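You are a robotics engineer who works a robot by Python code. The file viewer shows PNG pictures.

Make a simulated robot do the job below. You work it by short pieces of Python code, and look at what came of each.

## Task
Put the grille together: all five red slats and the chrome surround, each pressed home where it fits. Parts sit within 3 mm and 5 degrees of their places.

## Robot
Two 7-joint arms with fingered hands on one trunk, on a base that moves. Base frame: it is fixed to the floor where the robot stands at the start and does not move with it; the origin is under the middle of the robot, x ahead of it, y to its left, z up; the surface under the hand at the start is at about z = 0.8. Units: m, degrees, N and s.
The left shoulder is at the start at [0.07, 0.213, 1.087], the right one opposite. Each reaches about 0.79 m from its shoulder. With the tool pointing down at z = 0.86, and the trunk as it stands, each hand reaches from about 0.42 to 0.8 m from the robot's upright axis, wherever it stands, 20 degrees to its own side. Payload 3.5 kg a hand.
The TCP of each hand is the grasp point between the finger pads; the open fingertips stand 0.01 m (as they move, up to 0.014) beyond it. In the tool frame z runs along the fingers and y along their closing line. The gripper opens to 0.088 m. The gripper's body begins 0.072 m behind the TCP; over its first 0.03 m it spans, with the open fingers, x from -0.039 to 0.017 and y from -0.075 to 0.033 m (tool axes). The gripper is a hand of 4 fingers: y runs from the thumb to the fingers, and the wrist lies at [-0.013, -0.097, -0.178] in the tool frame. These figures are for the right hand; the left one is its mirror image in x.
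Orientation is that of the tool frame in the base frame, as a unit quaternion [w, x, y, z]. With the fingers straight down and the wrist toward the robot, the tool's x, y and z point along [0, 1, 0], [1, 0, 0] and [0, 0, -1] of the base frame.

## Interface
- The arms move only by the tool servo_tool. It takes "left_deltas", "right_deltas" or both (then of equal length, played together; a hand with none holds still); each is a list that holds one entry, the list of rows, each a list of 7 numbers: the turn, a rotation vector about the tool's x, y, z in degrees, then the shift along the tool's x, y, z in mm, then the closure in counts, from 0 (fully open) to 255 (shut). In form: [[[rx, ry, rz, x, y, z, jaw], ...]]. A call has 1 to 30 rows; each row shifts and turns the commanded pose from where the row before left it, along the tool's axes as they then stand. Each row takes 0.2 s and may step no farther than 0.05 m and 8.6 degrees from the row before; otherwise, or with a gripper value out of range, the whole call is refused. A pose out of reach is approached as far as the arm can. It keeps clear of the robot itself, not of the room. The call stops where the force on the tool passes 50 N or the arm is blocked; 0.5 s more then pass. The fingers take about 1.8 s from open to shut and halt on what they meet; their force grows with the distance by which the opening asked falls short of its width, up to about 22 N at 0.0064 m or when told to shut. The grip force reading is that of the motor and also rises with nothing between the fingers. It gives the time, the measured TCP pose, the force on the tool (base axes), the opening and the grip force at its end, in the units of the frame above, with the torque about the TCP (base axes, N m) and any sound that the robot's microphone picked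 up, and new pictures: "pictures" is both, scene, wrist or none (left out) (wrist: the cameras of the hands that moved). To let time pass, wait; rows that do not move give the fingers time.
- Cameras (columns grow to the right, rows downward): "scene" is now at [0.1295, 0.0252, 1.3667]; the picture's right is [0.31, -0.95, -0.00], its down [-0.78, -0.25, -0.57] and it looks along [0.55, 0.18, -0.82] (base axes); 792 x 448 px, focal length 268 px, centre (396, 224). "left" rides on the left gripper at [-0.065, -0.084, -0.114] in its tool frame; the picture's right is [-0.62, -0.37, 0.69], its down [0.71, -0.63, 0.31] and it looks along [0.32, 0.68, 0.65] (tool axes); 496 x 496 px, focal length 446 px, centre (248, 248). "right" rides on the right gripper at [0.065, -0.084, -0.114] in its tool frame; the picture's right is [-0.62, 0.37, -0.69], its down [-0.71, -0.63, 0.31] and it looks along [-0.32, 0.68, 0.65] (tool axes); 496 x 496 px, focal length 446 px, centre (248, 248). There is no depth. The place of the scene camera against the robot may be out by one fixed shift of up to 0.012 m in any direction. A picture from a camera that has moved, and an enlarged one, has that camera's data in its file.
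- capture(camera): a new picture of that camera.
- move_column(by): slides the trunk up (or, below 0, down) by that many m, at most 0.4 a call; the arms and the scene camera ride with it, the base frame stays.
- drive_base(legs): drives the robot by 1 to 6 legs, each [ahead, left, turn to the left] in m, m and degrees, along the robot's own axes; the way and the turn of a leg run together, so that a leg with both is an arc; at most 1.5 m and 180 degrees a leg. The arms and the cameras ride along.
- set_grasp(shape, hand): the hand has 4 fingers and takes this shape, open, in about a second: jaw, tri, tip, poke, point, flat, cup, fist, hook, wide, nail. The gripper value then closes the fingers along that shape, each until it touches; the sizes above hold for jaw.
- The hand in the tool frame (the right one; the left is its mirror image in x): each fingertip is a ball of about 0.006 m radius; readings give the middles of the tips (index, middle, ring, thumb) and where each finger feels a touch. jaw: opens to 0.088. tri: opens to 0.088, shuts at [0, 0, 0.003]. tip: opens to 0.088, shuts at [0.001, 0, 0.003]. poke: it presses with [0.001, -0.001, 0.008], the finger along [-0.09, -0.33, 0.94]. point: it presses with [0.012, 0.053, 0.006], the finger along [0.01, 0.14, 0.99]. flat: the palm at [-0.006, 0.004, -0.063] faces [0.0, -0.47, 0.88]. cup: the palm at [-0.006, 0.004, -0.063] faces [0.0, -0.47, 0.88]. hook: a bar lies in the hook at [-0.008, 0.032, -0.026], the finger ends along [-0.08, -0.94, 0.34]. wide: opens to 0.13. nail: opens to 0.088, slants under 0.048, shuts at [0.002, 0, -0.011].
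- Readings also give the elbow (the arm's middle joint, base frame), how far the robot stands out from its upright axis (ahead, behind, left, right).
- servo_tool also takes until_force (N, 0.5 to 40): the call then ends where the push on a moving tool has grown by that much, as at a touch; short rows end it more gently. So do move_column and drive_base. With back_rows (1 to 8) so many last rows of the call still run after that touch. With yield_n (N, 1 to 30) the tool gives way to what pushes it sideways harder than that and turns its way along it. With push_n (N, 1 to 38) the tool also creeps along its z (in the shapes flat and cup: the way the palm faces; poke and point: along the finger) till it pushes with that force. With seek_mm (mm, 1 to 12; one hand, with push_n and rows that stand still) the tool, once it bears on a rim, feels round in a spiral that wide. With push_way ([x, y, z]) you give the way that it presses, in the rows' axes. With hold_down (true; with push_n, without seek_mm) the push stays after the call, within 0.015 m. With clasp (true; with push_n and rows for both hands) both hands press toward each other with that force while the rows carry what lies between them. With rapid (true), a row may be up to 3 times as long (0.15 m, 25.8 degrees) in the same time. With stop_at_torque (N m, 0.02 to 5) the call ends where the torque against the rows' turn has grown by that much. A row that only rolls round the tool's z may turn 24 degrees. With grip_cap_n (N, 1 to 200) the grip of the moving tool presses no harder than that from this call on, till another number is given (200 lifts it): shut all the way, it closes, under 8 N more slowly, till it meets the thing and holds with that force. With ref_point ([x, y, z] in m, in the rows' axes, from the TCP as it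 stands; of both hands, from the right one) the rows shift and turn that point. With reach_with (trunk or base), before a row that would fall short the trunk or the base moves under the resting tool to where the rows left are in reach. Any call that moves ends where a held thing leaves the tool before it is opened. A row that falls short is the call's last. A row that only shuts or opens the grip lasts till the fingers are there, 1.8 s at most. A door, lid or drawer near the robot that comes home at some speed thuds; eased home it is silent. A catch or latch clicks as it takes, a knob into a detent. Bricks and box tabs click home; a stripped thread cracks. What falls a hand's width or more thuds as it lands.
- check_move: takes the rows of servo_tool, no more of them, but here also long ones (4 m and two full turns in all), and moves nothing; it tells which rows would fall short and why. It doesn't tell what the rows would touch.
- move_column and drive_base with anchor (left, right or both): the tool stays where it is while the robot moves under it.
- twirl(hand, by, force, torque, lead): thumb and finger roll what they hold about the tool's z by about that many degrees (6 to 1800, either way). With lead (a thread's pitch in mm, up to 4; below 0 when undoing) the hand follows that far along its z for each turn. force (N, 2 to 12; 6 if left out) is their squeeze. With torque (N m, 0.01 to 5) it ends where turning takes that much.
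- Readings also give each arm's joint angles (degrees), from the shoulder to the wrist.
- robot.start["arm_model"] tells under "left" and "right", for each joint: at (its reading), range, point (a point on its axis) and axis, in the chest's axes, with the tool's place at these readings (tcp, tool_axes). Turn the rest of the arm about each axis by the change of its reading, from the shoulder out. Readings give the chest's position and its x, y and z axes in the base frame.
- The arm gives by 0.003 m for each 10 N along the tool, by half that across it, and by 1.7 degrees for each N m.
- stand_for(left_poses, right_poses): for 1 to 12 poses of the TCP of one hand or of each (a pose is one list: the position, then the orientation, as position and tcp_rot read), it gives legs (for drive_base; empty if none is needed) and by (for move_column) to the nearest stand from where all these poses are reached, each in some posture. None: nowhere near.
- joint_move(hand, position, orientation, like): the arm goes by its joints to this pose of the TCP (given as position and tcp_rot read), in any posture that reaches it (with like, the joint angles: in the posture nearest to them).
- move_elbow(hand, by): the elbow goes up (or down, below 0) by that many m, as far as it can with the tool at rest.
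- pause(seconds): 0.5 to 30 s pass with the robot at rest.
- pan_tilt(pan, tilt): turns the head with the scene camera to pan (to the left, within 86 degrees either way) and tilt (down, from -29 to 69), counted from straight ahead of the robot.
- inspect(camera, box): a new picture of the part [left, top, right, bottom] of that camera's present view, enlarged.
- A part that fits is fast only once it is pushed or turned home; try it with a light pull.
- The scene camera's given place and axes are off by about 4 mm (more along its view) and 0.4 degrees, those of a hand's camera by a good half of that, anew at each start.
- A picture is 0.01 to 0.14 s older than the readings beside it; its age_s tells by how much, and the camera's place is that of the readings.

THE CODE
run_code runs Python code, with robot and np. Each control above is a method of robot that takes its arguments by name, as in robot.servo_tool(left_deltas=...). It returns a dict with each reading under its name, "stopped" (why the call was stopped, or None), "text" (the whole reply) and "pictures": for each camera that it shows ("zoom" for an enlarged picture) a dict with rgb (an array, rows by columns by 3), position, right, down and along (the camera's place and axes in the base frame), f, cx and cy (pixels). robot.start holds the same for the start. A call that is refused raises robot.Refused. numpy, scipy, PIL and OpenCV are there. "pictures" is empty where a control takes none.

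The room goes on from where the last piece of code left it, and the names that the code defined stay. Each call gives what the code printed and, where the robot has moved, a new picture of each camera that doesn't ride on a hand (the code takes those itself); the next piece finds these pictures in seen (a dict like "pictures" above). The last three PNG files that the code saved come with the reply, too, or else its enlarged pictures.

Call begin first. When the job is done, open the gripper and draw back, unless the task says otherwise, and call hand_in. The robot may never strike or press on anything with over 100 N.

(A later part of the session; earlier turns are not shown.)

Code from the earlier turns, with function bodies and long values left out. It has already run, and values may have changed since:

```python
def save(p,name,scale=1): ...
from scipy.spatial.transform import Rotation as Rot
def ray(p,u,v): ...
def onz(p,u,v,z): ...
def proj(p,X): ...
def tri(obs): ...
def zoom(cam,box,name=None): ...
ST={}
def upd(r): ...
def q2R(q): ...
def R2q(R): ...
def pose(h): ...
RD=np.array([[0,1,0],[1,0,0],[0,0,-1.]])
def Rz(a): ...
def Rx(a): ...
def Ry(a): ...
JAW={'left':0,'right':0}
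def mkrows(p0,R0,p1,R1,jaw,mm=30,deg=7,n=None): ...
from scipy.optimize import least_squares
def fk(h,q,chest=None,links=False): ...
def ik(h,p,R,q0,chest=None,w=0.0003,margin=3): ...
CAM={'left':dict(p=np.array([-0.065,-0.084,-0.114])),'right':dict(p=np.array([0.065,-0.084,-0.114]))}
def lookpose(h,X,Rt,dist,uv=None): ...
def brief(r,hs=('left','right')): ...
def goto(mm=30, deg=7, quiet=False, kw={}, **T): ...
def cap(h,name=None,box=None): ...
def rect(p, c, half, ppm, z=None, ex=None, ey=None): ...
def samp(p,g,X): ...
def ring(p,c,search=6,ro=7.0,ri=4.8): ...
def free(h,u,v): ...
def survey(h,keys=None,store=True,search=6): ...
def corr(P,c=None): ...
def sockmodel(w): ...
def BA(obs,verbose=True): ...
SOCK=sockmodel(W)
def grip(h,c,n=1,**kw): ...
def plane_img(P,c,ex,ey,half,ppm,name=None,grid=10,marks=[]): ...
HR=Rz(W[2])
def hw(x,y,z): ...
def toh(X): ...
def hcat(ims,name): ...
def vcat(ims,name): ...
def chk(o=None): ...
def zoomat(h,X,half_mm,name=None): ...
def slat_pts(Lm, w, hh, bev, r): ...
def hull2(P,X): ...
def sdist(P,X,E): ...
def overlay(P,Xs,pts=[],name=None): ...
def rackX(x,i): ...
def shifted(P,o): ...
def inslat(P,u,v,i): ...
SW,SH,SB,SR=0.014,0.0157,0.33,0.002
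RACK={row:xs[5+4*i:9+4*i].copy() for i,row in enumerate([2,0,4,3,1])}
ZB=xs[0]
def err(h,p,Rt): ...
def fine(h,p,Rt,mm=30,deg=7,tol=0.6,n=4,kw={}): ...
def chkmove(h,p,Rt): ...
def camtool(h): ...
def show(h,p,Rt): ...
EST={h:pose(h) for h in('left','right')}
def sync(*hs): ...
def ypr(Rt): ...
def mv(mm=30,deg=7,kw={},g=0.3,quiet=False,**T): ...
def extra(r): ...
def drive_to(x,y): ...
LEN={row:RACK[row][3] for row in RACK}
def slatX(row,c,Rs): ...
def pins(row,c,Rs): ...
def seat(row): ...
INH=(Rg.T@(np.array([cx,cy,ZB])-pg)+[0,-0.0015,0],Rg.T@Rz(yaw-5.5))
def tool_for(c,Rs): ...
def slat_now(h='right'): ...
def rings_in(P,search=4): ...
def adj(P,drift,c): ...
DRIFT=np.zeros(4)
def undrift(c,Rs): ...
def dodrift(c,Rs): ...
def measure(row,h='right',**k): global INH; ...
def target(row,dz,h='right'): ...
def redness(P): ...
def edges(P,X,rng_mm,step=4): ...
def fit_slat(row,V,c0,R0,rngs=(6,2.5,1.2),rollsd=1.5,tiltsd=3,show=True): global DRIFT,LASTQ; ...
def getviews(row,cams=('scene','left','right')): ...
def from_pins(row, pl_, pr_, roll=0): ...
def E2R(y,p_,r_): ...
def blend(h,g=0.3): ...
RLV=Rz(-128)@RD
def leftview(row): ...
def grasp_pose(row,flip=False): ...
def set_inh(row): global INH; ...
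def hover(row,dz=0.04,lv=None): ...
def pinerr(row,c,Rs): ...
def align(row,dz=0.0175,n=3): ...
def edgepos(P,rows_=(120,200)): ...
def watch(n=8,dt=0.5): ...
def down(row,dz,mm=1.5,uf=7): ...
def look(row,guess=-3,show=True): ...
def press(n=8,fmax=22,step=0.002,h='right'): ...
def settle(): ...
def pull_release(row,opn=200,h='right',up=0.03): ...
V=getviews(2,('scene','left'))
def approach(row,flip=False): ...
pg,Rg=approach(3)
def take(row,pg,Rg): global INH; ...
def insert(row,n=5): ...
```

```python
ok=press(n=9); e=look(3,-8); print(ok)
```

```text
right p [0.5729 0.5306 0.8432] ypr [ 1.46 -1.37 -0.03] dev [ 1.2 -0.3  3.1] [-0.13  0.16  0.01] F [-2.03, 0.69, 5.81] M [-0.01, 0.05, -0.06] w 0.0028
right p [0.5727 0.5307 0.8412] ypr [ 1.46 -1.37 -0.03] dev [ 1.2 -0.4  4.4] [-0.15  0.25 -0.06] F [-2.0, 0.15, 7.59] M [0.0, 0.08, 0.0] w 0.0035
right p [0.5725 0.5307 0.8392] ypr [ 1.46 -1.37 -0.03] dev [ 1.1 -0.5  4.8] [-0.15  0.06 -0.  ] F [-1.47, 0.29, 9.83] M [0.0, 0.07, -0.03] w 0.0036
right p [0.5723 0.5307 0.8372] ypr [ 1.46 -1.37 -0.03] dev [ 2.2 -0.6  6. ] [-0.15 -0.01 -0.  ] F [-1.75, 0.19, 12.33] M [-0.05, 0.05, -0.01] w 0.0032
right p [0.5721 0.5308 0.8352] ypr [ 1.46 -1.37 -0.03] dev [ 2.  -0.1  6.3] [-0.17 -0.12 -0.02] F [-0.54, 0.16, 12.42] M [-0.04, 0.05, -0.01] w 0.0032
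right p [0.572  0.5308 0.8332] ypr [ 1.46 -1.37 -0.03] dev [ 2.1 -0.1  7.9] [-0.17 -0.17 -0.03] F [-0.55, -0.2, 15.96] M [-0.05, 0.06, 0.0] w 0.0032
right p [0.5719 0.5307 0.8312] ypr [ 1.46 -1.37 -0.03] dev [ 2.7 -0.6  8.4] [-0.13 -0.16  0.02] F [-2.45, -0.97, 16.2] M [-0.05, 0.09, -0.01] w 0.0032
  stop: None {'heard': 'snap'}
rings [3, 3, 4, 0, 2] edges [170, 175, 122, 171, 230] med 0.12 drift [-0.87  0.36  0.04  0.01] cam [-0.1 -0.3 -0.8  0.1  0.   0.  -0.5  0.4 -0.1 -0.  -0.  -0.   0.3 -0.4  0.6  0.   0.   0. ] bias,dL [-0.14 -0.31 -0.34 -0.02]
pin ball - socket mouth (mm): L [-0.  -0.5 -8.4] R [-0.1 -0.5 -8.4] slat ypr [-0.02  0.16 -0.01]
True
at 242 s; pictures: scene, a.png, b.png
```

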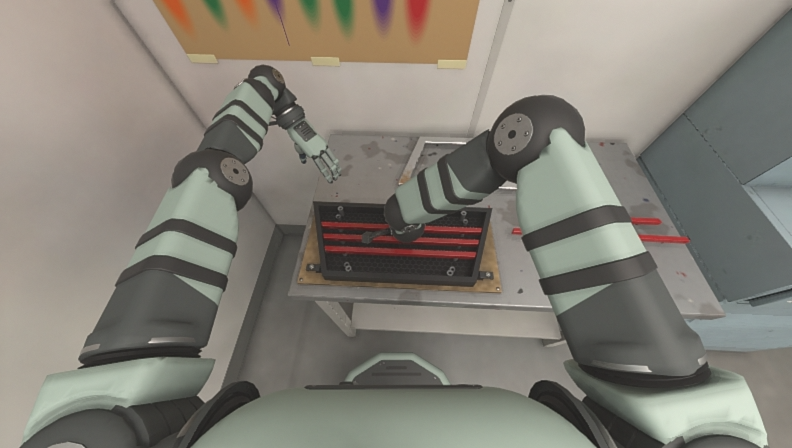

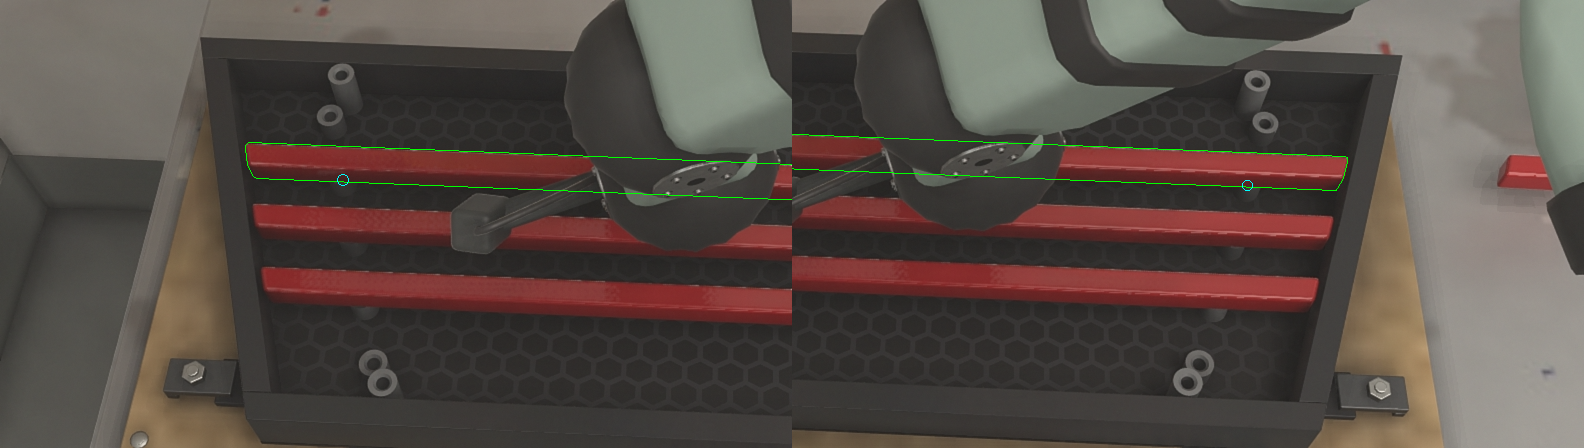

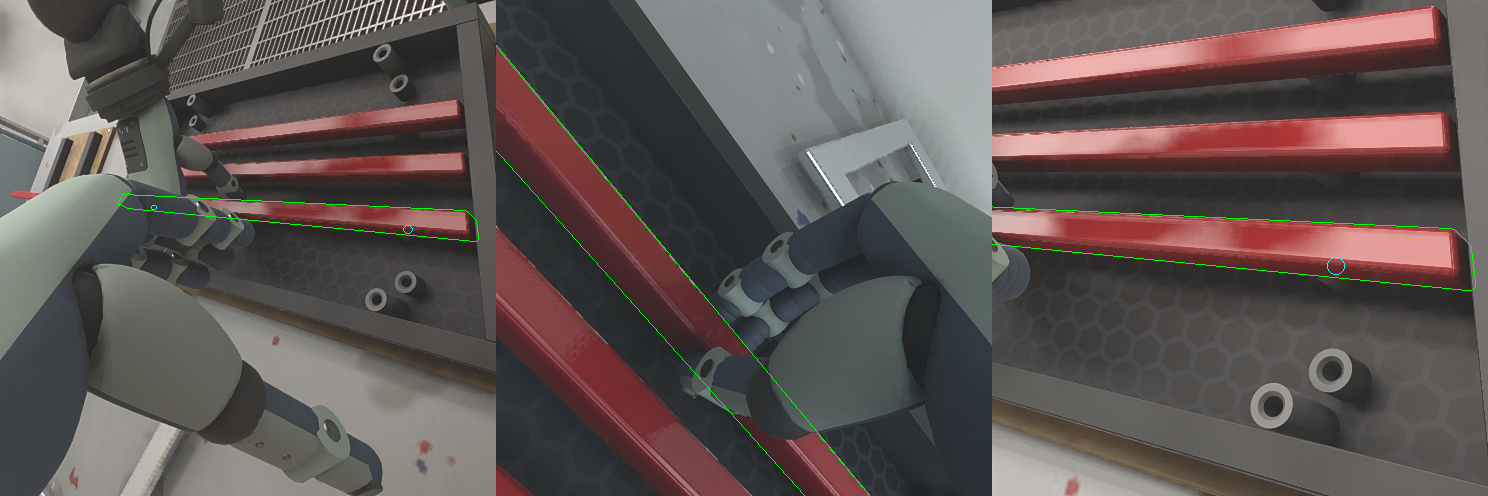

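```python
pull_release(3,opn=205)
mv(right=(np.array([0.56,0.42,0.96]),RD),mm=30,g=0.5)
V=getviews(3,('scene','left')); c,Rs=fit_slat(3,V,*seat(3),rngs=(3,1.2),show=False)
for cz in(1.186,1.13,1.09):
  for row in(0,4):
    pg,Rg=grasp_pose(row,True)
    for sg in(1,-1):
      ch=(np.array([0.07,0.19,cz]),np.eye(3)); q=np.array(ST['right_joint angles'])
      for yaw in np.linspace(0,182 if sg>0 else -178,7): q,e,a=ik('right',pg+[0,0,0.05],Rz(yaw)@RD,q,ch)
      q2,e2,a2=ik('right',pg,Rg,q,ch)
      print(cz,row,sg,np.round(q),round(e,1),np.round(q2),round(e2,1),np.round(fk('right',q2,ch,True)[3],2))
```

```text
right p [0.5719 0.5307 0.8362] ypr [ 1.46 -1.37 -0.03] dev [ 1.9 -0.3  3. ] [-0.18 -0.07  0.11] F [0.96, 0.15, 7.09] M [-0.04, 0.01, 0.03] w 0.0032
  up 5.0 Fz 7.1 z 0.8380
  up 6.5 Fz 4.8 z 0.8381
  up 8.0 Fz 1.8 z 0.8384
  up 9.5 Fz -0.9 z 0.8403
  up 11.0 Fz -2.8 z 0.8405
right p [0.5719 0.5307 0.8437] ypr [ 1.46 -1.37 -0.03] dev [ 1.5 -0.3 -3.2] [-0.22  0.25  0.1 ] F [3.42, -0.09, -3.88] M [0.03, -0.01, 0.03] w 0.0029
  up 12.5 Fz -3.9 z 0.8407
right 205 w 0.018 gf 0.0 [[0.005, 0.016, 0.0033], [-0.0087, 0.0152, 0.0028], [-0.0226, 0.0144, 0.0], [0.0004, -0.0158, 0.003]] {}
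{} [-0.2, 0.2, 0.7]
right p [0.5727 0.5306 0.8737] ypr [ 1.54 -1.27 -0.09] dev [ 1.5 -0.2 -0.1] [-0.13  0.19  0.15] F [-0.08, -0.17, -0.36] M [0.01, -0.02, 0.02] w 0.018
right p [0.5591 0.4191 0.96  ] ypr [-0.1  -0.02  0.01] dev [-1.8 -1.8 -0.1] [ 0.01 -0.05 -0.19] F [-0.48, -0.14, 0.06] M [0.0, 0.01, -0.03] w 0.018
rings [3, 3, 3, 2] edges [276, 278, 119, 229] med 0.14 drift [-0.48 -0.5  -0.15 -0.  ] cam [ 0.  -0.6  0.2  0.   0.   0.1 -0.1 -0.3  0.4  0.  -0.   0. ] bias,dL [-0.05 -0.37  0.33]
pin ball - socket mouth (mm): L [-0.3 -0.6 -8.4] R [ 0.1 -0.6 -9.1] slat ypr [0.06 0.37 0.12]
1.186 0 1 [  93.    3.    4.   32.  -39. -100. -142.] 0.0 [  83.    1.    4.   22.  -30. -100. -151.] 0.0 [ 0.43 -0.03  1.12]
1.186 0 -1 [  87.  -11.  -11.   22.   48. -108.  134.] 0.0 [  79.   -8.   -6.   15.   34. -104.  149.] 0.0 [0.42 0.01 1.1 ]
1.186 4 1 [ 108.   -4.   -8.   65.  -37.  -79. -150.] 0.0 [ 100.   -4.   -8.   59.  -35.  -76. -151.] 0.0 [ 0.43 -0.01  1.21]
1.186 4 -1 [ 98.  -8.  12.  46.  78. -85. 114.] 0.0 [ 89.  -8.  12.  38.  73. -84. 119.] 0.0 [0.43 0.02 1.16]
1.13 0 1 [ 102.    3.    5.   41.  -39. -101. -141.] 0.0 [  95.    2.    3.   35.  -37.  -99. -144.] 0.0 [ 0.43 -0.03  1.13]
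1.13 0 -1 [  96.  -13.  -14.   31.   53. -112.  127.] 0.0 [  88.  -11.  -11.   23.   49. -109.  133.] 0.0 [0.43 0.03 1.09]
1.13 4 1 [ 117.   -3.   -5.   71.  -30.  -83. -154.] 0.0 [ 110.   -3.   -6.   67.  -29.  -79. -155.] 0.0 [ 0.42 -0.01  1.21]
1.13 4 -1 [107. -10.   8.  53.  79. -92. 112.] 0.0 [ 98.  -8.  11.  45.  80. -87. 113.] 0.0 [0.43 0.02 1.14]
1.09 0 1 [ 108.    4.    7.   44.  -38. -104. -141.] 0.0 [ 101.    3.    4.   41.  -38. -100. -143.] 0.0 [ 0.43 -0.04  1.12]
1.09 0 -1 [ 103.  -13.  -12.   37.   49. -112.  130.] 0.0 [  96.  -12.   -9.   33.   50. -108.  132.] 0.0 [0.43 0.03 1.09]
1.09 4 1 [ 123.   -2.   -3.   72.  -29.  -87. -155.] 0.0 [ 116.   -3.   -4.   70.  -28.  -82. -156.] 0.0 [ 0.41 -0.01  1.19]
1.09 4 -1 [112. -12.   2.  57.  76. -99. 111.] 0.0 [104. -10.   7.  50.  81. -93. 110.] 0.0 [0.43 0.03 1.13]
at 256 s; pictures: scene, 891_zoom.png, 893_zoom.png, 896_zoom.png
```

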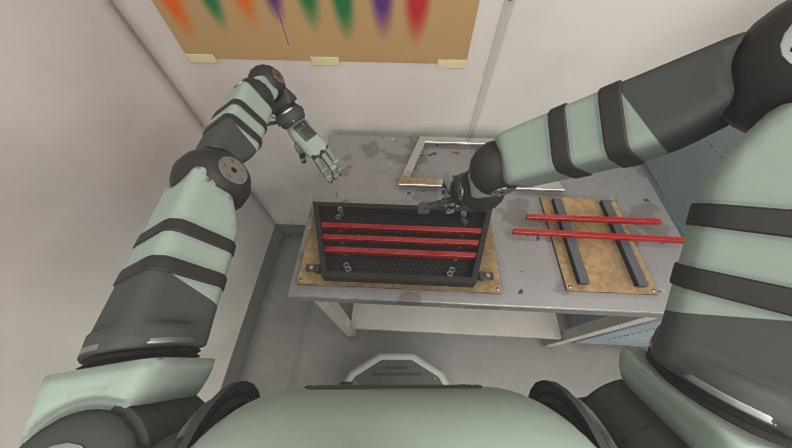

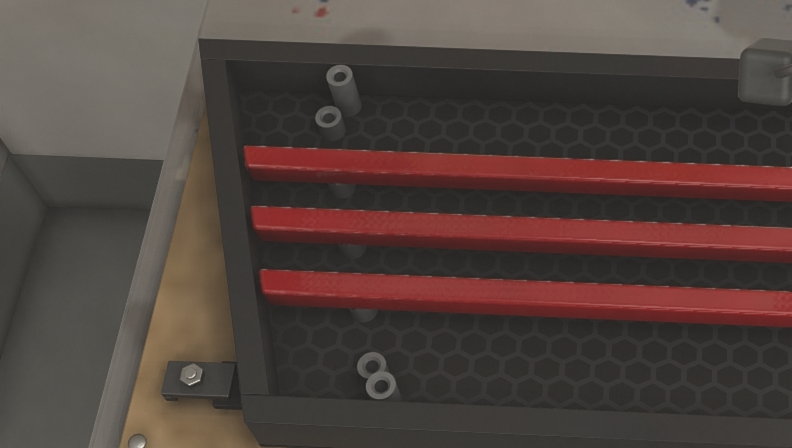

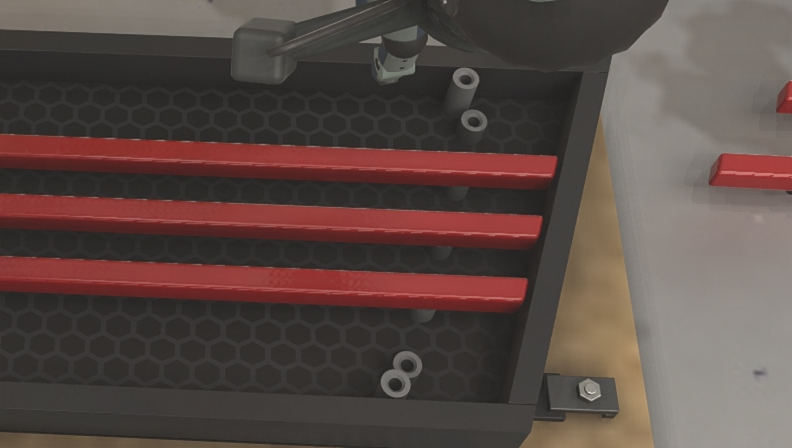

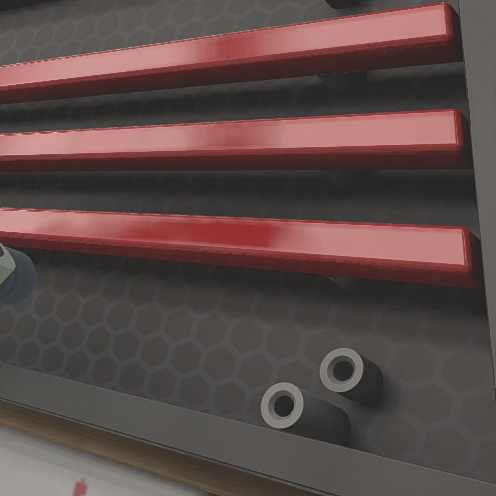

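```python
mv(left=(np.array([0.62,0.76,1.03]),RLV),quiet=True)
drive_to(0.07,0.19)
grip('right',168)
pg,Rg=grasp_pose(4,True); ph=np.r_[pg[:2],0.93]
mv(right=(ph,RD),quiet=True)
def turn(h,p,yaws,deg=6):
    for y in yaws:
        t=robot.check_move(**{h+'_deltas':[mkrows(*EST[h],np.asarray(p,float),Rz(y)@RD,JAW[h],mm=30,deg=deg)]})['text']
        if not t.startswith('every row'): print(y,t); return False
        r=mv(deg=deg,quiet=True,**{h:(np.asarray(p,float),Rz(y)@RD)}); print(y,ST[h+'_joint angles'],ST[h+'_elbow'],ST[h+'_mean force'],ST[h+'_grip_width'])
        if r['stopped']: return False
    return True
print(turn('right',ph,[60,120,181]))
```

```text
left p [0.6172 0.7584 1.0316] ypr [-127.81    0.07    0.04] dev [-2.8 -1.6  1.6] [ 0.03 -0.08  0.19] F [0.07, 0.19, -0.36] M [0.02, 0.0, 0.0] w 0.0878
base [0.069, 0.1902, -0.8] None {} [0.6114 0.4032 1.0316] [0.5522 0.0651 0.9595]
right 168 w 0.0293 gf 0.0 [[0.0043, 0.0195, 0.0027], [-0.0091, 0.0215, 0.0032], [-0.0244, 0.0207, -0.0001], [0.0003, -0.0207, 0.0016]] {}
60 [132.3, 39.2, 17.2, 111.4, 2.2, -13.7, -82.3] [0.3277, -0.206, 1.3204] [0.08, 0.32, 0.22] 0.029
120 [121.7, 22.5, 13.4, 84.9, -11.3, -60.8, -119.1] [0.3842, -0.1338, 1.3036] [0.32, -0.17, 0.02] 0.029
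181 [116.8, -3.4, -4.7, 71.0, -30.9, -81.6, -153.1] [0.4122, -0.0145, 1.2911] [0.18, -0.27, 0.13] 0.029
True
at 274 s; pictures: scene
```

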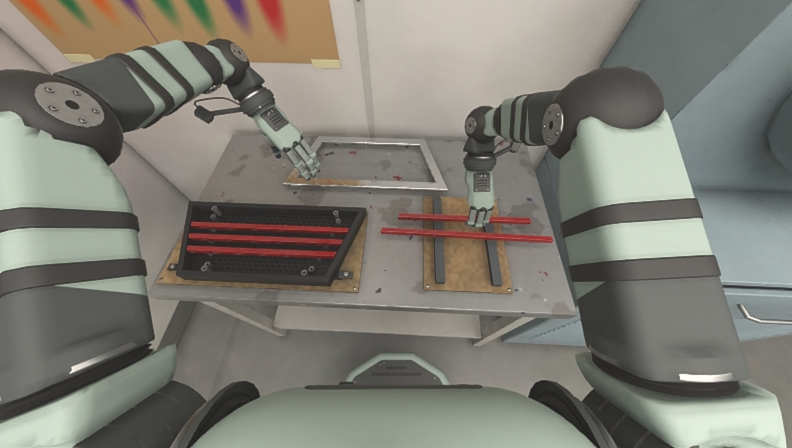

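```python
pg,Rg=approach(4,True)
```

```text
right p [ 0.543  -0.0059  0.8777] ypr [-178.99    0.07    0.05] dev [-0.3 -1.1  1.2] [-0.09 -0.14 -0.17] F [-0.21, 0.23, 0.08] M [-0.01, -0.05, 0.0] w 0.029
right p [ 0.5433 -0.0048  0.8516] ypr [-178.82    0.03    0.05] dev [0.5 1.1 1.1] [-0.1  -0.06  0.19] F [-0.01, -0.09, 0.18] M [-0.04, -0.03, 0.0] w 0.029
right p [ 0.5432 -0.0052  0.8412] ypr [-178.79    0.01    0.03] dev [0.2 0.3 0.3] [-0.06 -0.02  0.24] F [0.11, -0.01, 0.07] M [-0.01, 0.01, 0.0] w 0.029
right p [ 0.543  -0.0054  0.8367] ypr [-178.99    0.02    0.03] dev [-0.3 -0.2 -1. ] [-0.1  -0.05 -0.28] F [0.44, 0.0, -0.05] M [0.03, -0.02, -0.04] w 0.029
at 279 s; pictures: scene, c.png
```

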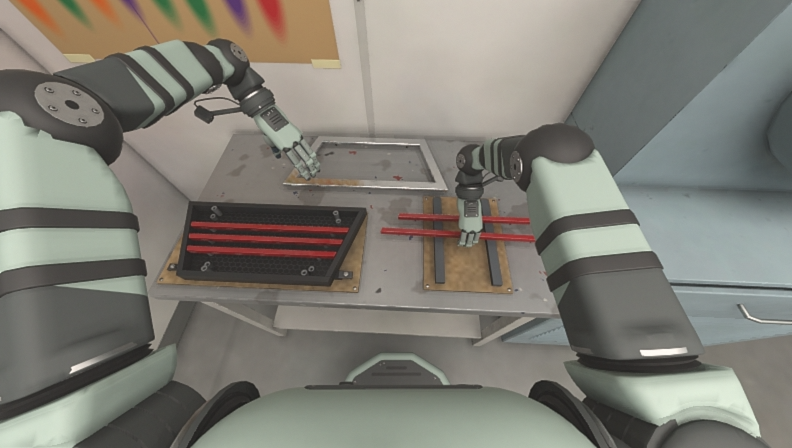

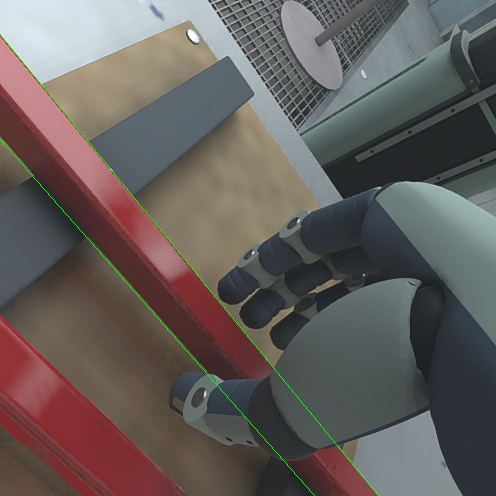

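```python
take(4,pg,Rg)
ph=np.array([0.55,0.01,0.925])
mv(right=(ph,Rg),mm=15,quiet=True)
print(turn('right',ph,[120,60,2],deg=4))
Q=cap('right'); overlay(corr(Q),[slatX(4,*slat_now())],name='c.png')
```

```text
right 255 w 0.009 gf 22.1 [[0.0053, 0.0102, 0.0027], [-0.0087, 0.0086, 0.0034], [-0.0241, 0.0076, 0.0004], [0.0001, -0.012, 0.0034]] {'right_touch': [[0.0054, 0.0058, 0.0034], [-0.0092, 0.0053, 0.0023], [-0.0228, 0.0037, -0.0003], [0.0, -0.0087, 0.0028]]}
{}
0.0057
120 [119.9, 19.6, 12.3, 82.8, -16.8, -59.9, -114.4] [0.3897, -0.1211, 1.2972] [0.04, -0.15, -0.48] 0.0054
60 [130.7, 34.1, 15.0, 109.8, -3.4, -12.7, -78.7] [0.3397, -0.1856, 1.322] [-0.33, 0.03, -0.37] 0.0052
2 [132.9, 21.1, 23.9, 124.4, 27.1, 25.4, -8.0] [0.3553, -0.1241, 1.3521] [0.02, 0.0, -0.55] 0.0055
True
at 296 s; pictures: scene, c.png
```

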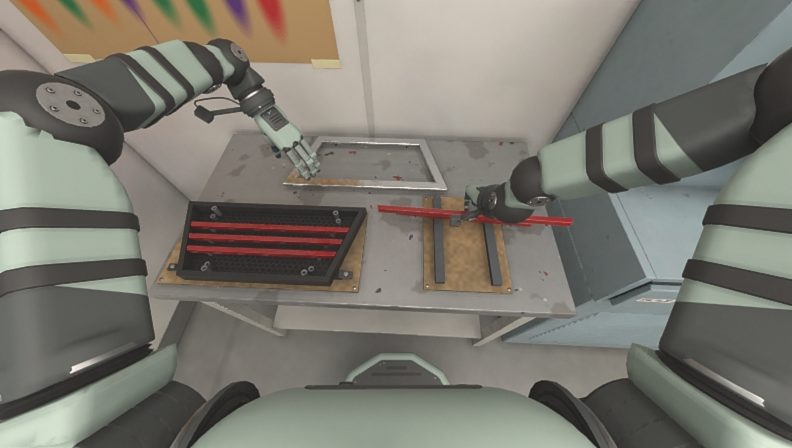

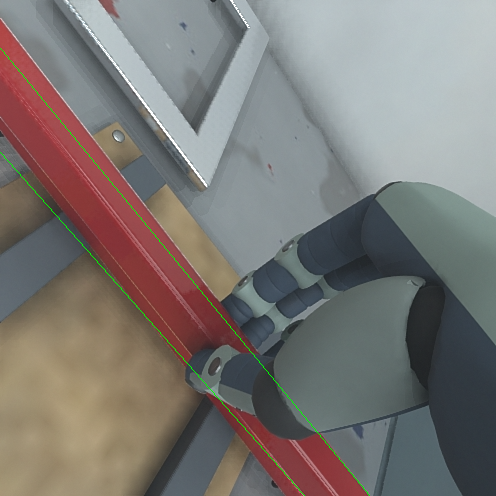

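```python
mv(right=(np.array([0.57,0.06,0.925]),Rz(2)@RD),mm=20,quiet=True)
drive_to(0.09,0.55)
lv=leftview(4)+[-0.03,0,0]; print(lv,chkmove('left',lv,RLV))
hover(4,lv=(lv,RLV))
watch(2)
c,Rs=measure(4,rngs=(8,4,2,1.2))
```

```text
base [0.0809, 0.5473, 0.6] None {} [0.6235 0.7709 1.0312] [0.5855 0.4263 0.9254]
[0.6744 0.7391 0.96  ] left hand would fall short: row 2 (row 2: the arm is stretched; short by 0.005 m and 0.0 degrees; the last pose is in reach with the trunk moved by -0.05 m; with reach_with the robot looks for a place from which the rows are in reach)
left fingertips at the last pose, as now bent (base frame): [[0.64, 0.704, 0.957], [0.651, 0.695, 0.956], [0.662, 0.686, 0.959], [0.705, 0.779, 0.959]]
right p [0.6099 0.5277 0.881 ] ypr [ 1.9   0.02 -0.02] dev [-0.1  0.1  0.4] [-0.1   0.   -0.12] F [-0.05, 0.04, -0.31] M [-0.05, 0.02, 0.01] w 0.0055
left p [0.6741 0.74   0.9597] ypr [-128.02   -0.08   -0.04] dev [-0.5  1.7 -0.7] [-0.07  0.15 -0.05] F [-0.03, -0.01, -0.08] M [0.0, 0.0, -0.03] w 0.0878
307.4 [43, 141, 307, 371] 0.0055 21.4 [0.0101, 0.0086, 0.0074, -0.0121]
307.9 [43, 142, 307, 371] 0.0055 21.7 [0.0101, 0.0086, 0.0074, -0.0121]
rings [2, 2, 1, 0, 0] edges [181, 208, 103, 215, 204] med 0.12 drift [ 0.29 -0.06  0.15  0.  ] cam [ 0.1 -0.2 -0.2  0.   0.  -0.   0.2 -0.2 -0.   0.   0.   0.1  0.2  0.1  0.2 -0.  -0.   0. ] bias,dL [-0.13 -0.37 -0.28  0.21]
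pin ball - socket mouth (mm): L [ 7.8  1.4 26.6] R [-4.5  1.9 41.1] slat ypr [-1.99  0.16 -2.33]
in hand [-3.7 -1.9 11. ]
at 308 s; pictures: scene, a.png, b.png
```

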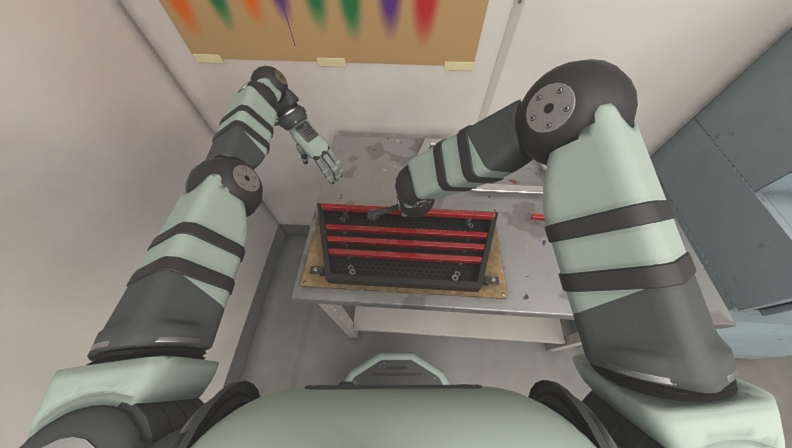

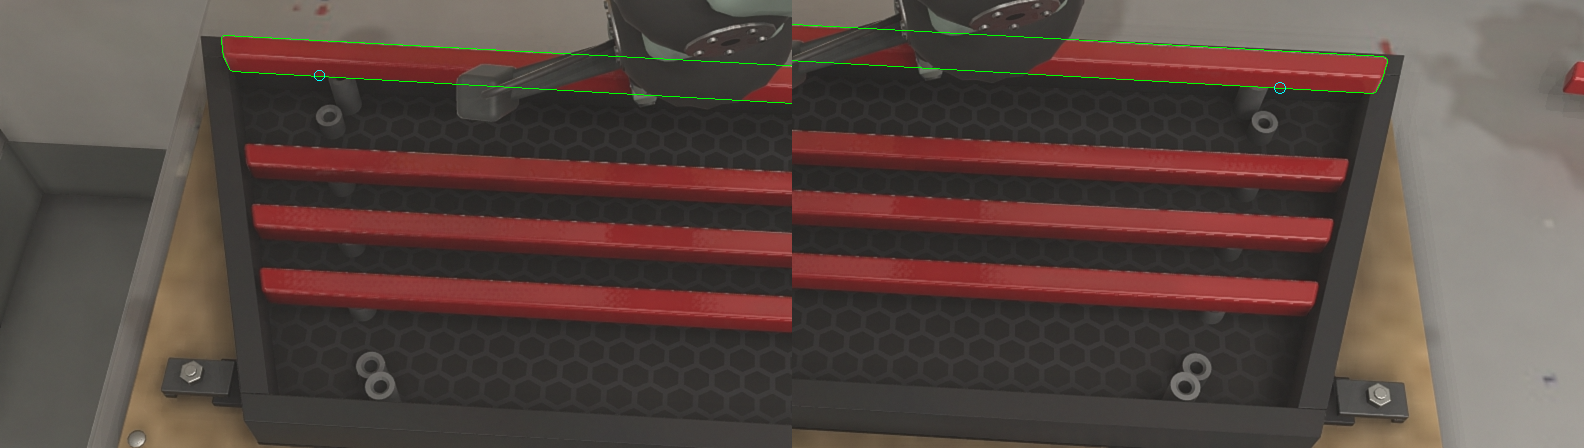

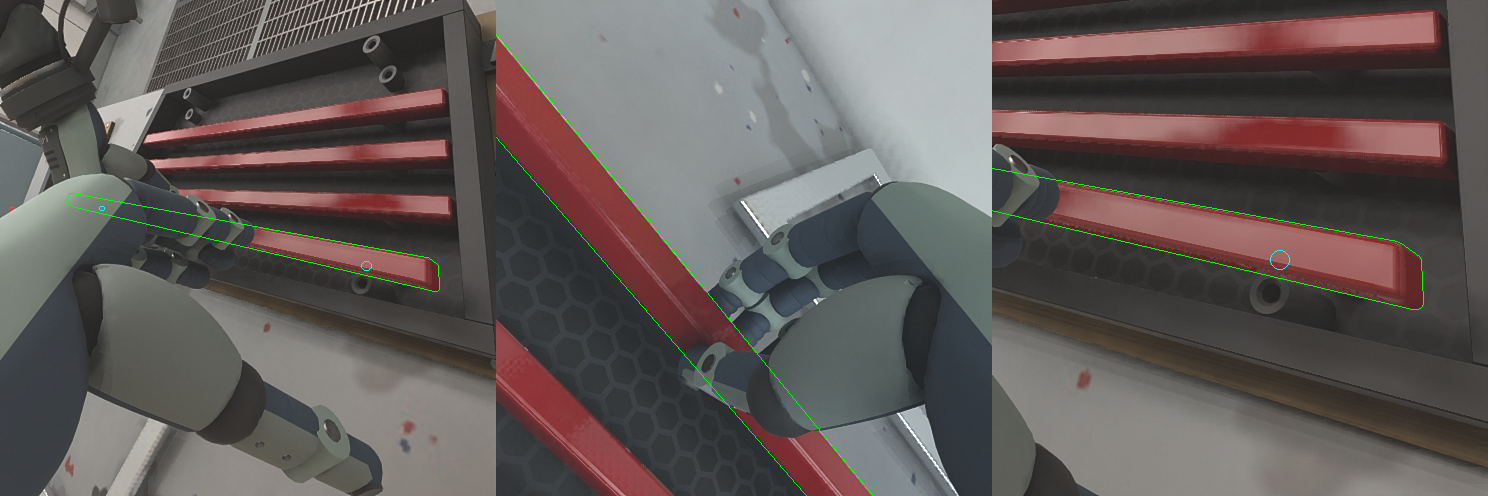

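```python
pt,Rt=target(4,0.04)
mv(right=(pt+[0,0,0.07],Rt),left=(EST['left'][0]+[0,0,0.07],RLV),quiet=True)
r=upd(robot.move_column(by=-0.07)); settle(); sync(); print(r['stopped'],ST['chest position'],EST['right'][0],EST['left'][0])
for yaw,pit in[(-128,0),(-120,0),(-120,8),(-128,10),(-135,10)]:
    Rl=Rz(yaw)@Ry(pit)@RD; lv=lookpose('left',SOCK['L4']+[0,-0.01,0.005],Rl,0.30,(380,190)); cp=lv+Rl@CAM['left']['p']; Rc=Rl@CAM['left']['R']
    Pq=dict(position=cp,right=Rc[:,0],down=Rc[:,1],along=Rc[:,2],f=446,cx=248,cy=248)
    print(yaw,pit,lv,cp-SOCK['L4'],proj(Pq,SOCK['R4']+[0,0,0.02]),proj(Pq,hw(0.072,0,0.85)),[np.round(v) for v in ik('left',lv,Rl,ST['left_joint angles'])])
```

```text
None [0.0858, 0.5462, 1.118] [0.6083 0.5271 0.8791] [0.6746 0.7387 0.959 ]
-128 0 [0.7221 0.7393 0.9527] [0.1053 0.1454 0.239 ] [119.8363 179.5956] [205.679  178.6438] [array([  97.,    7.,   28.,   11.,    0., -103., -127.]), np.float64(26.0), np.float64(7.0)]
-120 0 [0.7142 0.7534 0.9527] [0.0827 0.1586 0.239 ] [134.68   142.5133] [215.0054 154.5295] [array([  97.,    9.,   30.,   11.,    0., -102., -121.]), np.float64(18.0), np.float64(5.0)]
-120 8 [0.7054 0.7381 0.9659] [0.0655 0.1288 0.2628] [103.0243 127.0787] [198.6087 145.9921] [array([  99.,    5.,   25.,   11.,    0., -102., -119.]), np.float64(5.0), np.float64(1.0)]
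-128 10 [0.7083 0.7216 0.9688] [0.0786 0.1112 0.268 ] [ 81.9411 164.7944] [186.4485 170.3414] [array([ 100.,    2.,   22.,   11.,    0., -103., -124.]), np.float64(8.0), np.float64(2.0)]
-135 10 [0.7115 0.7103 0.9688] [0.0927 0.1007 0.268 ] [ 73.2265 201.5555] [181.4291 193.6175] [array([ 100.,    1.,   21.,   11.,    0., -103., -130.]), np.float64(12.0), np.float64(3.0)]
at 312 s; pictures: scene
```

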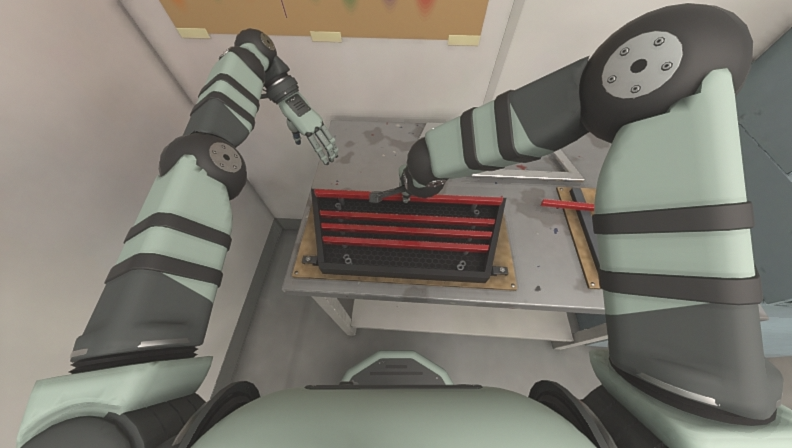

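```python
DONE=[1,2,3]
def fit_slat(row,V,c0,R0,rngs=(6,2.5,1.2),rollsd=1.5,tiltsd=3,show=True):
    global DRIFT,LASTQ
    cams=sorted({P['cam'] for P in V}); nc=len(cams)
    for P in V: P['red']=redness(P)
    RG=[rings_in(adj(P,DRIFT,np.zeros(6))) for P in V]
    XD=[slatX(k,*seat(k)) for k in DONE if k!=row]
    z=np.zeros(10+7*nc+1); z[6:10]=DRIFT
    def unpack(z):
        Rs=R0@Rot.from_rotvec(np.radians(z[3:6])).as_matrix(); c=c0+z[:3]/1000
        return c,Rs,[adj(P,z[6:10],z[10+6*cams.index(P['cam']):][:6]) for P in V],slat_pts(LEN[row]+z[-1]/1000,SW,SH,SB,SR)@Rs.T+c
    for rng in rngs:
        c,Rs,Q,X=unpack(z); E=[edges(q,X,rng,step=4) for q in Q]
        ED=[[edges(q,x_,min(rng,2),step=14) for x_ in XD[-2:]] if q['cam']!='scene' else [] for q in Q]
        def f(z):
            c,Rs,Q,X=unpack(z); res=[]
            for q,(e,ppm),rg,ed in zip(Q,E,RG,ED):
                b=z[10+6*nc+cams.index(q['cam'])]
                if len(e): res.append((sdist(q,X,e)/ppm-b)/0.5)
                for x_,(e2,pp2) in zip(XD[-2:],ed):
                    if len(e2): res.append((sdist(q,x_,e2)/pp2-b)/0.7)
                for k,uv in rg.items(): res.append((proj(q,SOCK[k])-uv)/q['f']*((SOCK[k]-q['position'])@q['along'])*1000/0.12)
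            res+=[z[6:10]/[3,3,0.7,0.3],z[10:10+6*nc]/np.tile([.7,.7,.7,.12,.12,.12],nc),z[10+6*nc:-1]/0.6,z[-1:]/1.0,z[:6]/[10,10,10,tiltsd,rollsd,10]]
            return np.concatenate(res)
        s=least_squares(f,z,loss='soft_l1',max_nfev=10); z=s.x
    c,Rs,Q,X=unpack(z); DRIFT=z[6:10].copy(); LASTQ=Q
    print('rings',[len(g) for g in RG],'edges',[len(e[0]) for e in E],'med',np.round(np.median(abs(s.fun)),2),'drift',np.round(DRIFT,2),'cam max',np.round(abs(z[10:10+6*nc]).max(),1))
    pe=[HR.T@(p-SOCK[n+str(row)])*1000 for p,n in zip(pins(row,c,Rs),'LR')]
    print('pin ball - socket mouth (mm): L',np.round(pe[0],1),'R',np.round(pe[1],1),'slat ypr',np.round(Rot.from_matrix(HR.T@Rs).as_euler('ZYX',degrees=True),2))
    if show:
        ims=[overlay(q,[X],[(p,0.0028) for p in pins(row,c,Rs)]) for q in Q]
        sc=[i for i,q in zip(ims,Q) if q['cam']=='scene']; hc=[i for i,q in zip(ims,Q) if q['cam']!='scene']
        if sc: hcat(sc,'a.png')
        if hc: hcat(hc,'b.png')
    return c,Rs
Rl=Rz(-113)@RD; lv=lookpose('left',SOCK['L4']+[0,-0.01,0.005],Rl,0.29,(380,195)); print(lv,lv+Rl@CAM['left']['p']-SOCK['L4'],chkmove('left',lv,Rl))
mv(left=(lv,Rl),right=target(4,0.035),mm=10)
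c,Rs=measure(4,rngs=(8,4,2,1.2))
```

```text
[0.701  0.7581 0.9461] [0.0567 0.1608 0.2324] left hand would fall short: row 1, 2 (row 1: the arm is stretched; short by 0.01 m and 4.0 degrees; no clear posture reaches the last pose from here; it does with the base 0.1 m ahead and 0.0 to the left; it does with the tool turned by [11.0, -28.0, 0.0] degrees about the base axes; with reach_with the robot looks for a place from which the rows are in reach)
left fingertips at the last pose, as now bent (base frame): [[0.677, 0.716, 0.944], [0.69, 0.71, 0.943], [0.702, 0.704, 0.946], [0.72, 0.805, 0.945]]
left p [0.68   0.7441 0.9565] ypr [-124.16   -0.08    0.12] dev [-21.1 -14.   10.4] [ -0.13  -0.07 -11.16] F [-0.06, 0.08, -0.15] M [-0.01, -0.02, 0.0] w 0.0878
right p [0.6078 0.5255 0.8745] ypr [ 3.95 -0.43  2.36] dev [-0.3  0.5  2.7] [0.29 0.05 0.22] F [-0.23, -0.16, -0.27] M [-0.04, 0.03, 0.01] w 0.0061
  stop: None {'left hand out of reach, approached as far as the arm can': 'row 2 (row 2: the arm is stretched; short by 0.01 m and 4.0 degrees)'}
rings [2, 2, 0, 0, 0] edges [198, 215, 130, 220, 211] med 0.13 drift [ 0.23 -0.39  0.31 -0.01] cam max 0.9
pin ball - socket mouth (mm): L [ 3.8  1.  31.6] R [-3.7  1.1 25.8] slat ypr [-1.19  1.36  0.94]
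in hand [-2.6 -1.4  9.7]
at 314 s; pictures: scene, a.png, b.png
```

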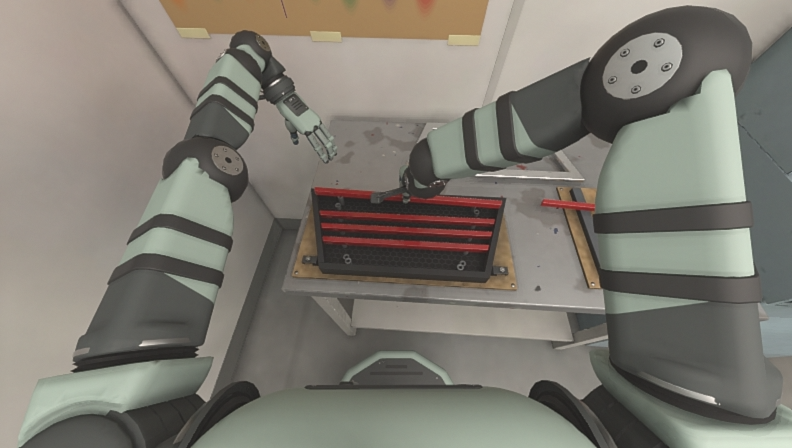

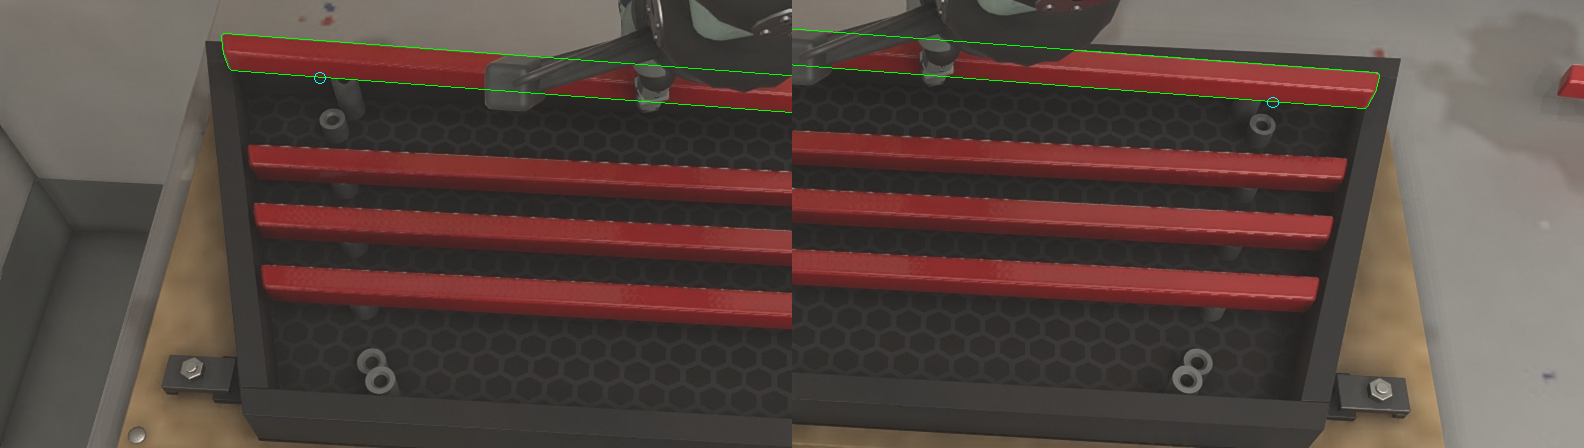

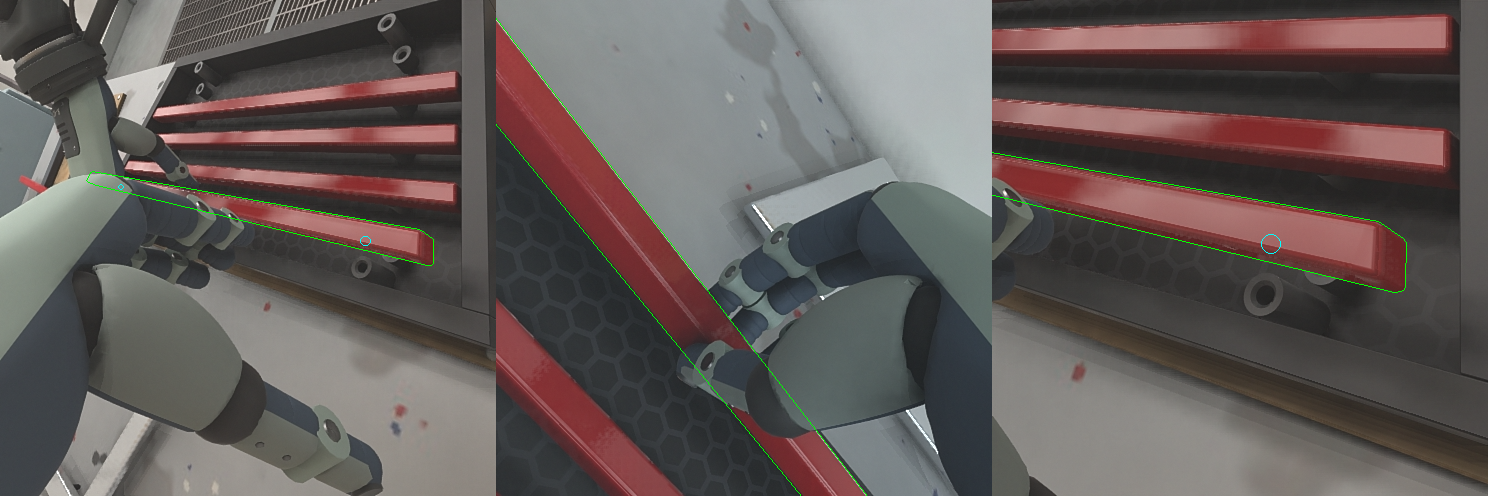

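```python
sync('left')
Rl=Rz(-98)@RD; lv=np.array([0.655,0.765,0.955]); cp=lv+Rl@CAM['left']['p']; Rc=Rl@CAM['left']['R']
Pq=dict(position=cp,right=Rc[:,0],down=Rc[:,1],along=Rc[:,2],f=446,cx=248,cy=248)
print(cp-SOCK['L4'],proj(Pq,SOCK['R4']+[0,0,0.02]),proj(Pq,SOCK['L4']+[0,0,0.02]),chkmove('left',lv,Rl))
mv(left=(lv,Rl),mm=15)
watch(4,1.0)
c,Rs=measure(4,rngs=(6,3,1.2))
```

```text
[-0.015   0.1572  0.2413] [182.4399  68.7988] [372.7941 243.5092] every row is in reach
left fingertips at the last pose, as now bent (base frame): [[0.642, 0.717, 0.952], [0.656, 0.714, 0.951], [0.67, 0.712, 0.954], [0.661, 0.815, 0.953]]
left p [0.6512 0.7663 0.9548] ypr [-97.98   0.21   0.1 ] dev [-3.8  1.3 -0.2] [ 0.19 -0.13  0.02] F [-0.07, -0.08, -0.38] M [0.05, -0.01, -0.01] w 0.0878
316.4 [37, 138, 306, 369] 0.0065 22.3 [0.0093, 0.0094, 0.0075, -0.0118]
317.4 [37, 138, 306, 369] 0.0065 21.9 [0.0093, 0.0094, 0.0075, -0.0118]
318.4 [0, 70, 282, 345] 0.0066 22.3 [0.0094, 0.0078, 0.0046, -0.0118]
319.4 [0, 73, 284, 347] 0.0071 22.6 [0.0094, 0.0078, 0.0052, -0.0118]
rings [3, 1, 2, 0, 2] edges [182, 221, 65, 227, 63] med 0.11 drift [ 0.34 -1.76 -0.09  0.04] cam max 0.8
pin ball - socket mouth (mm): L [26.5 -3.8 27.1] R [-25.9   0.1  30.8] slat ypr [-8.44 -0.31 -0.6 ]
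in hand [-3.9 -1.8  9. ]
at 319 s; pictures: scene, a.png, b.png
```

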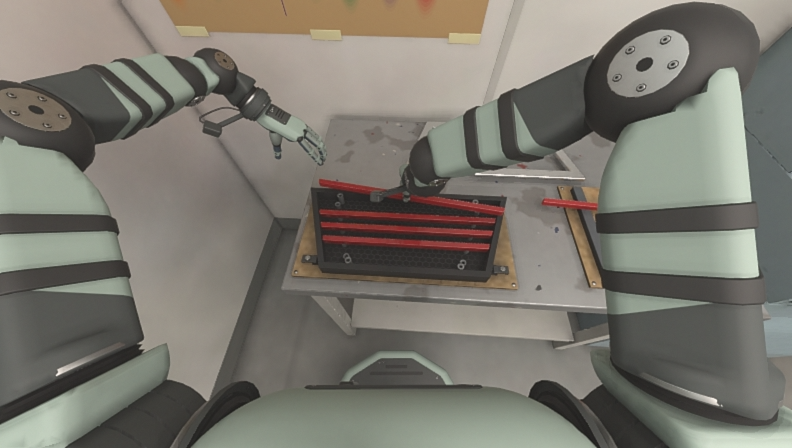

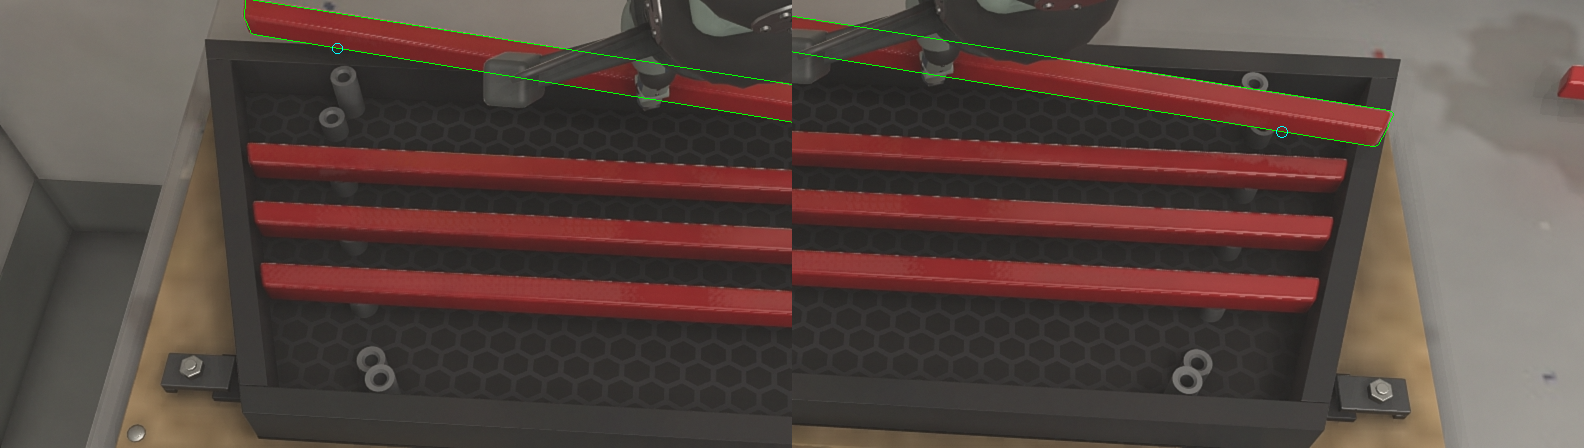

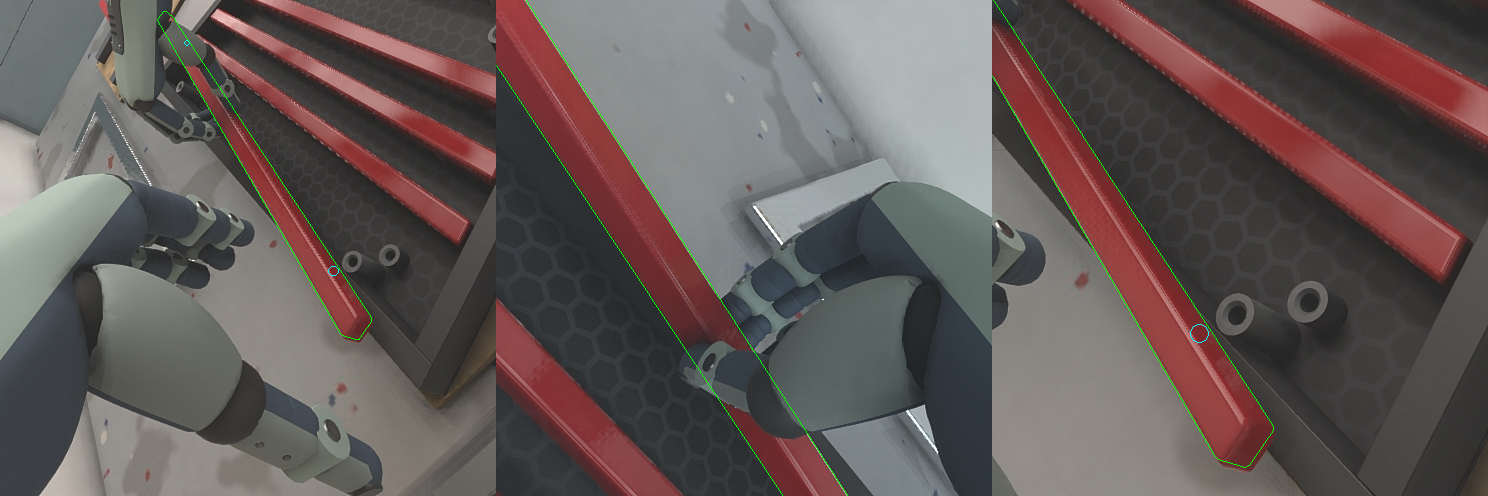

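```python
r=grip('right',255,n=2,grip_cap_n=10); print(extra(r))
watch(8,0.8)
c,Rs=measure(4,rngs=(10,5,2,1.2))
```

```text
right 255 w 0.0071 gf 11.1 [[0.005, 0.0091, 0.0026], [-0.0086, 0.0081, 0.0031], [-0.0245, 0.0078, 0.0005], [-0.0021, -0.0133, 0.0031]] {'right_touch': [[0.0057, 0.0045, 0.003], [-0.0093, 0.0049, 0.0023], [-0.0229, 0.0045, 0.001], [-0.0015, -0.0089, 0.0028]]}
{}
321.0 [57, 157, 312, 375] 0.0078 10.0 [0.0088, 0.0081, 0.0078, -0.0133]
321.8 [48, 149, 308, 371] 0.0079 10.0 [0.0088, 0.0081, 0.0072, -0.0121]
322.6 [33, 134, 300, 364] 0.008 10.0 [0.0099, 0.0081, 0.0057, -0.0129]
323.4 [35, 135, 302, 365] 0.0081 10.3 [0.0099, 0.0081, 0.0057, -0.0129]
324.2 [35, 135, 302, 365] 0.0081 10.0 [0.0099, 0.0081, 0.0057, -0.0129]
325.0 [35, 135, 302, 366] 0.0081 10.3 [0.0099, 0.0081, 0.0057, -0.0129]
325.8 [35, 135, 302, 365] 0.0081 10.7 [0.0099, 0.0081, 0.0057, -0.0129]
326.6 [35, 135, 302, 365] 0.0081 10.2 [0.0099, 0.0081, 0.0057, -0.0129]
rings [2, 2, 0, 0, 0] edges [196, 218, 170, 216, 249] med 0.11 drift [ 0.17 -0.95  0.11  0.04] cam max 0.8
pin ball - socket mouth (mm): L [ 2.3 -0.  29.9] R [-2.  -0.  26.2] slat ypr [-0.68  0.15  0.6 ]
in hand [-3.1 -1.5 10.1]
at 327 s; pictures: scene, a.png, b.png
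```

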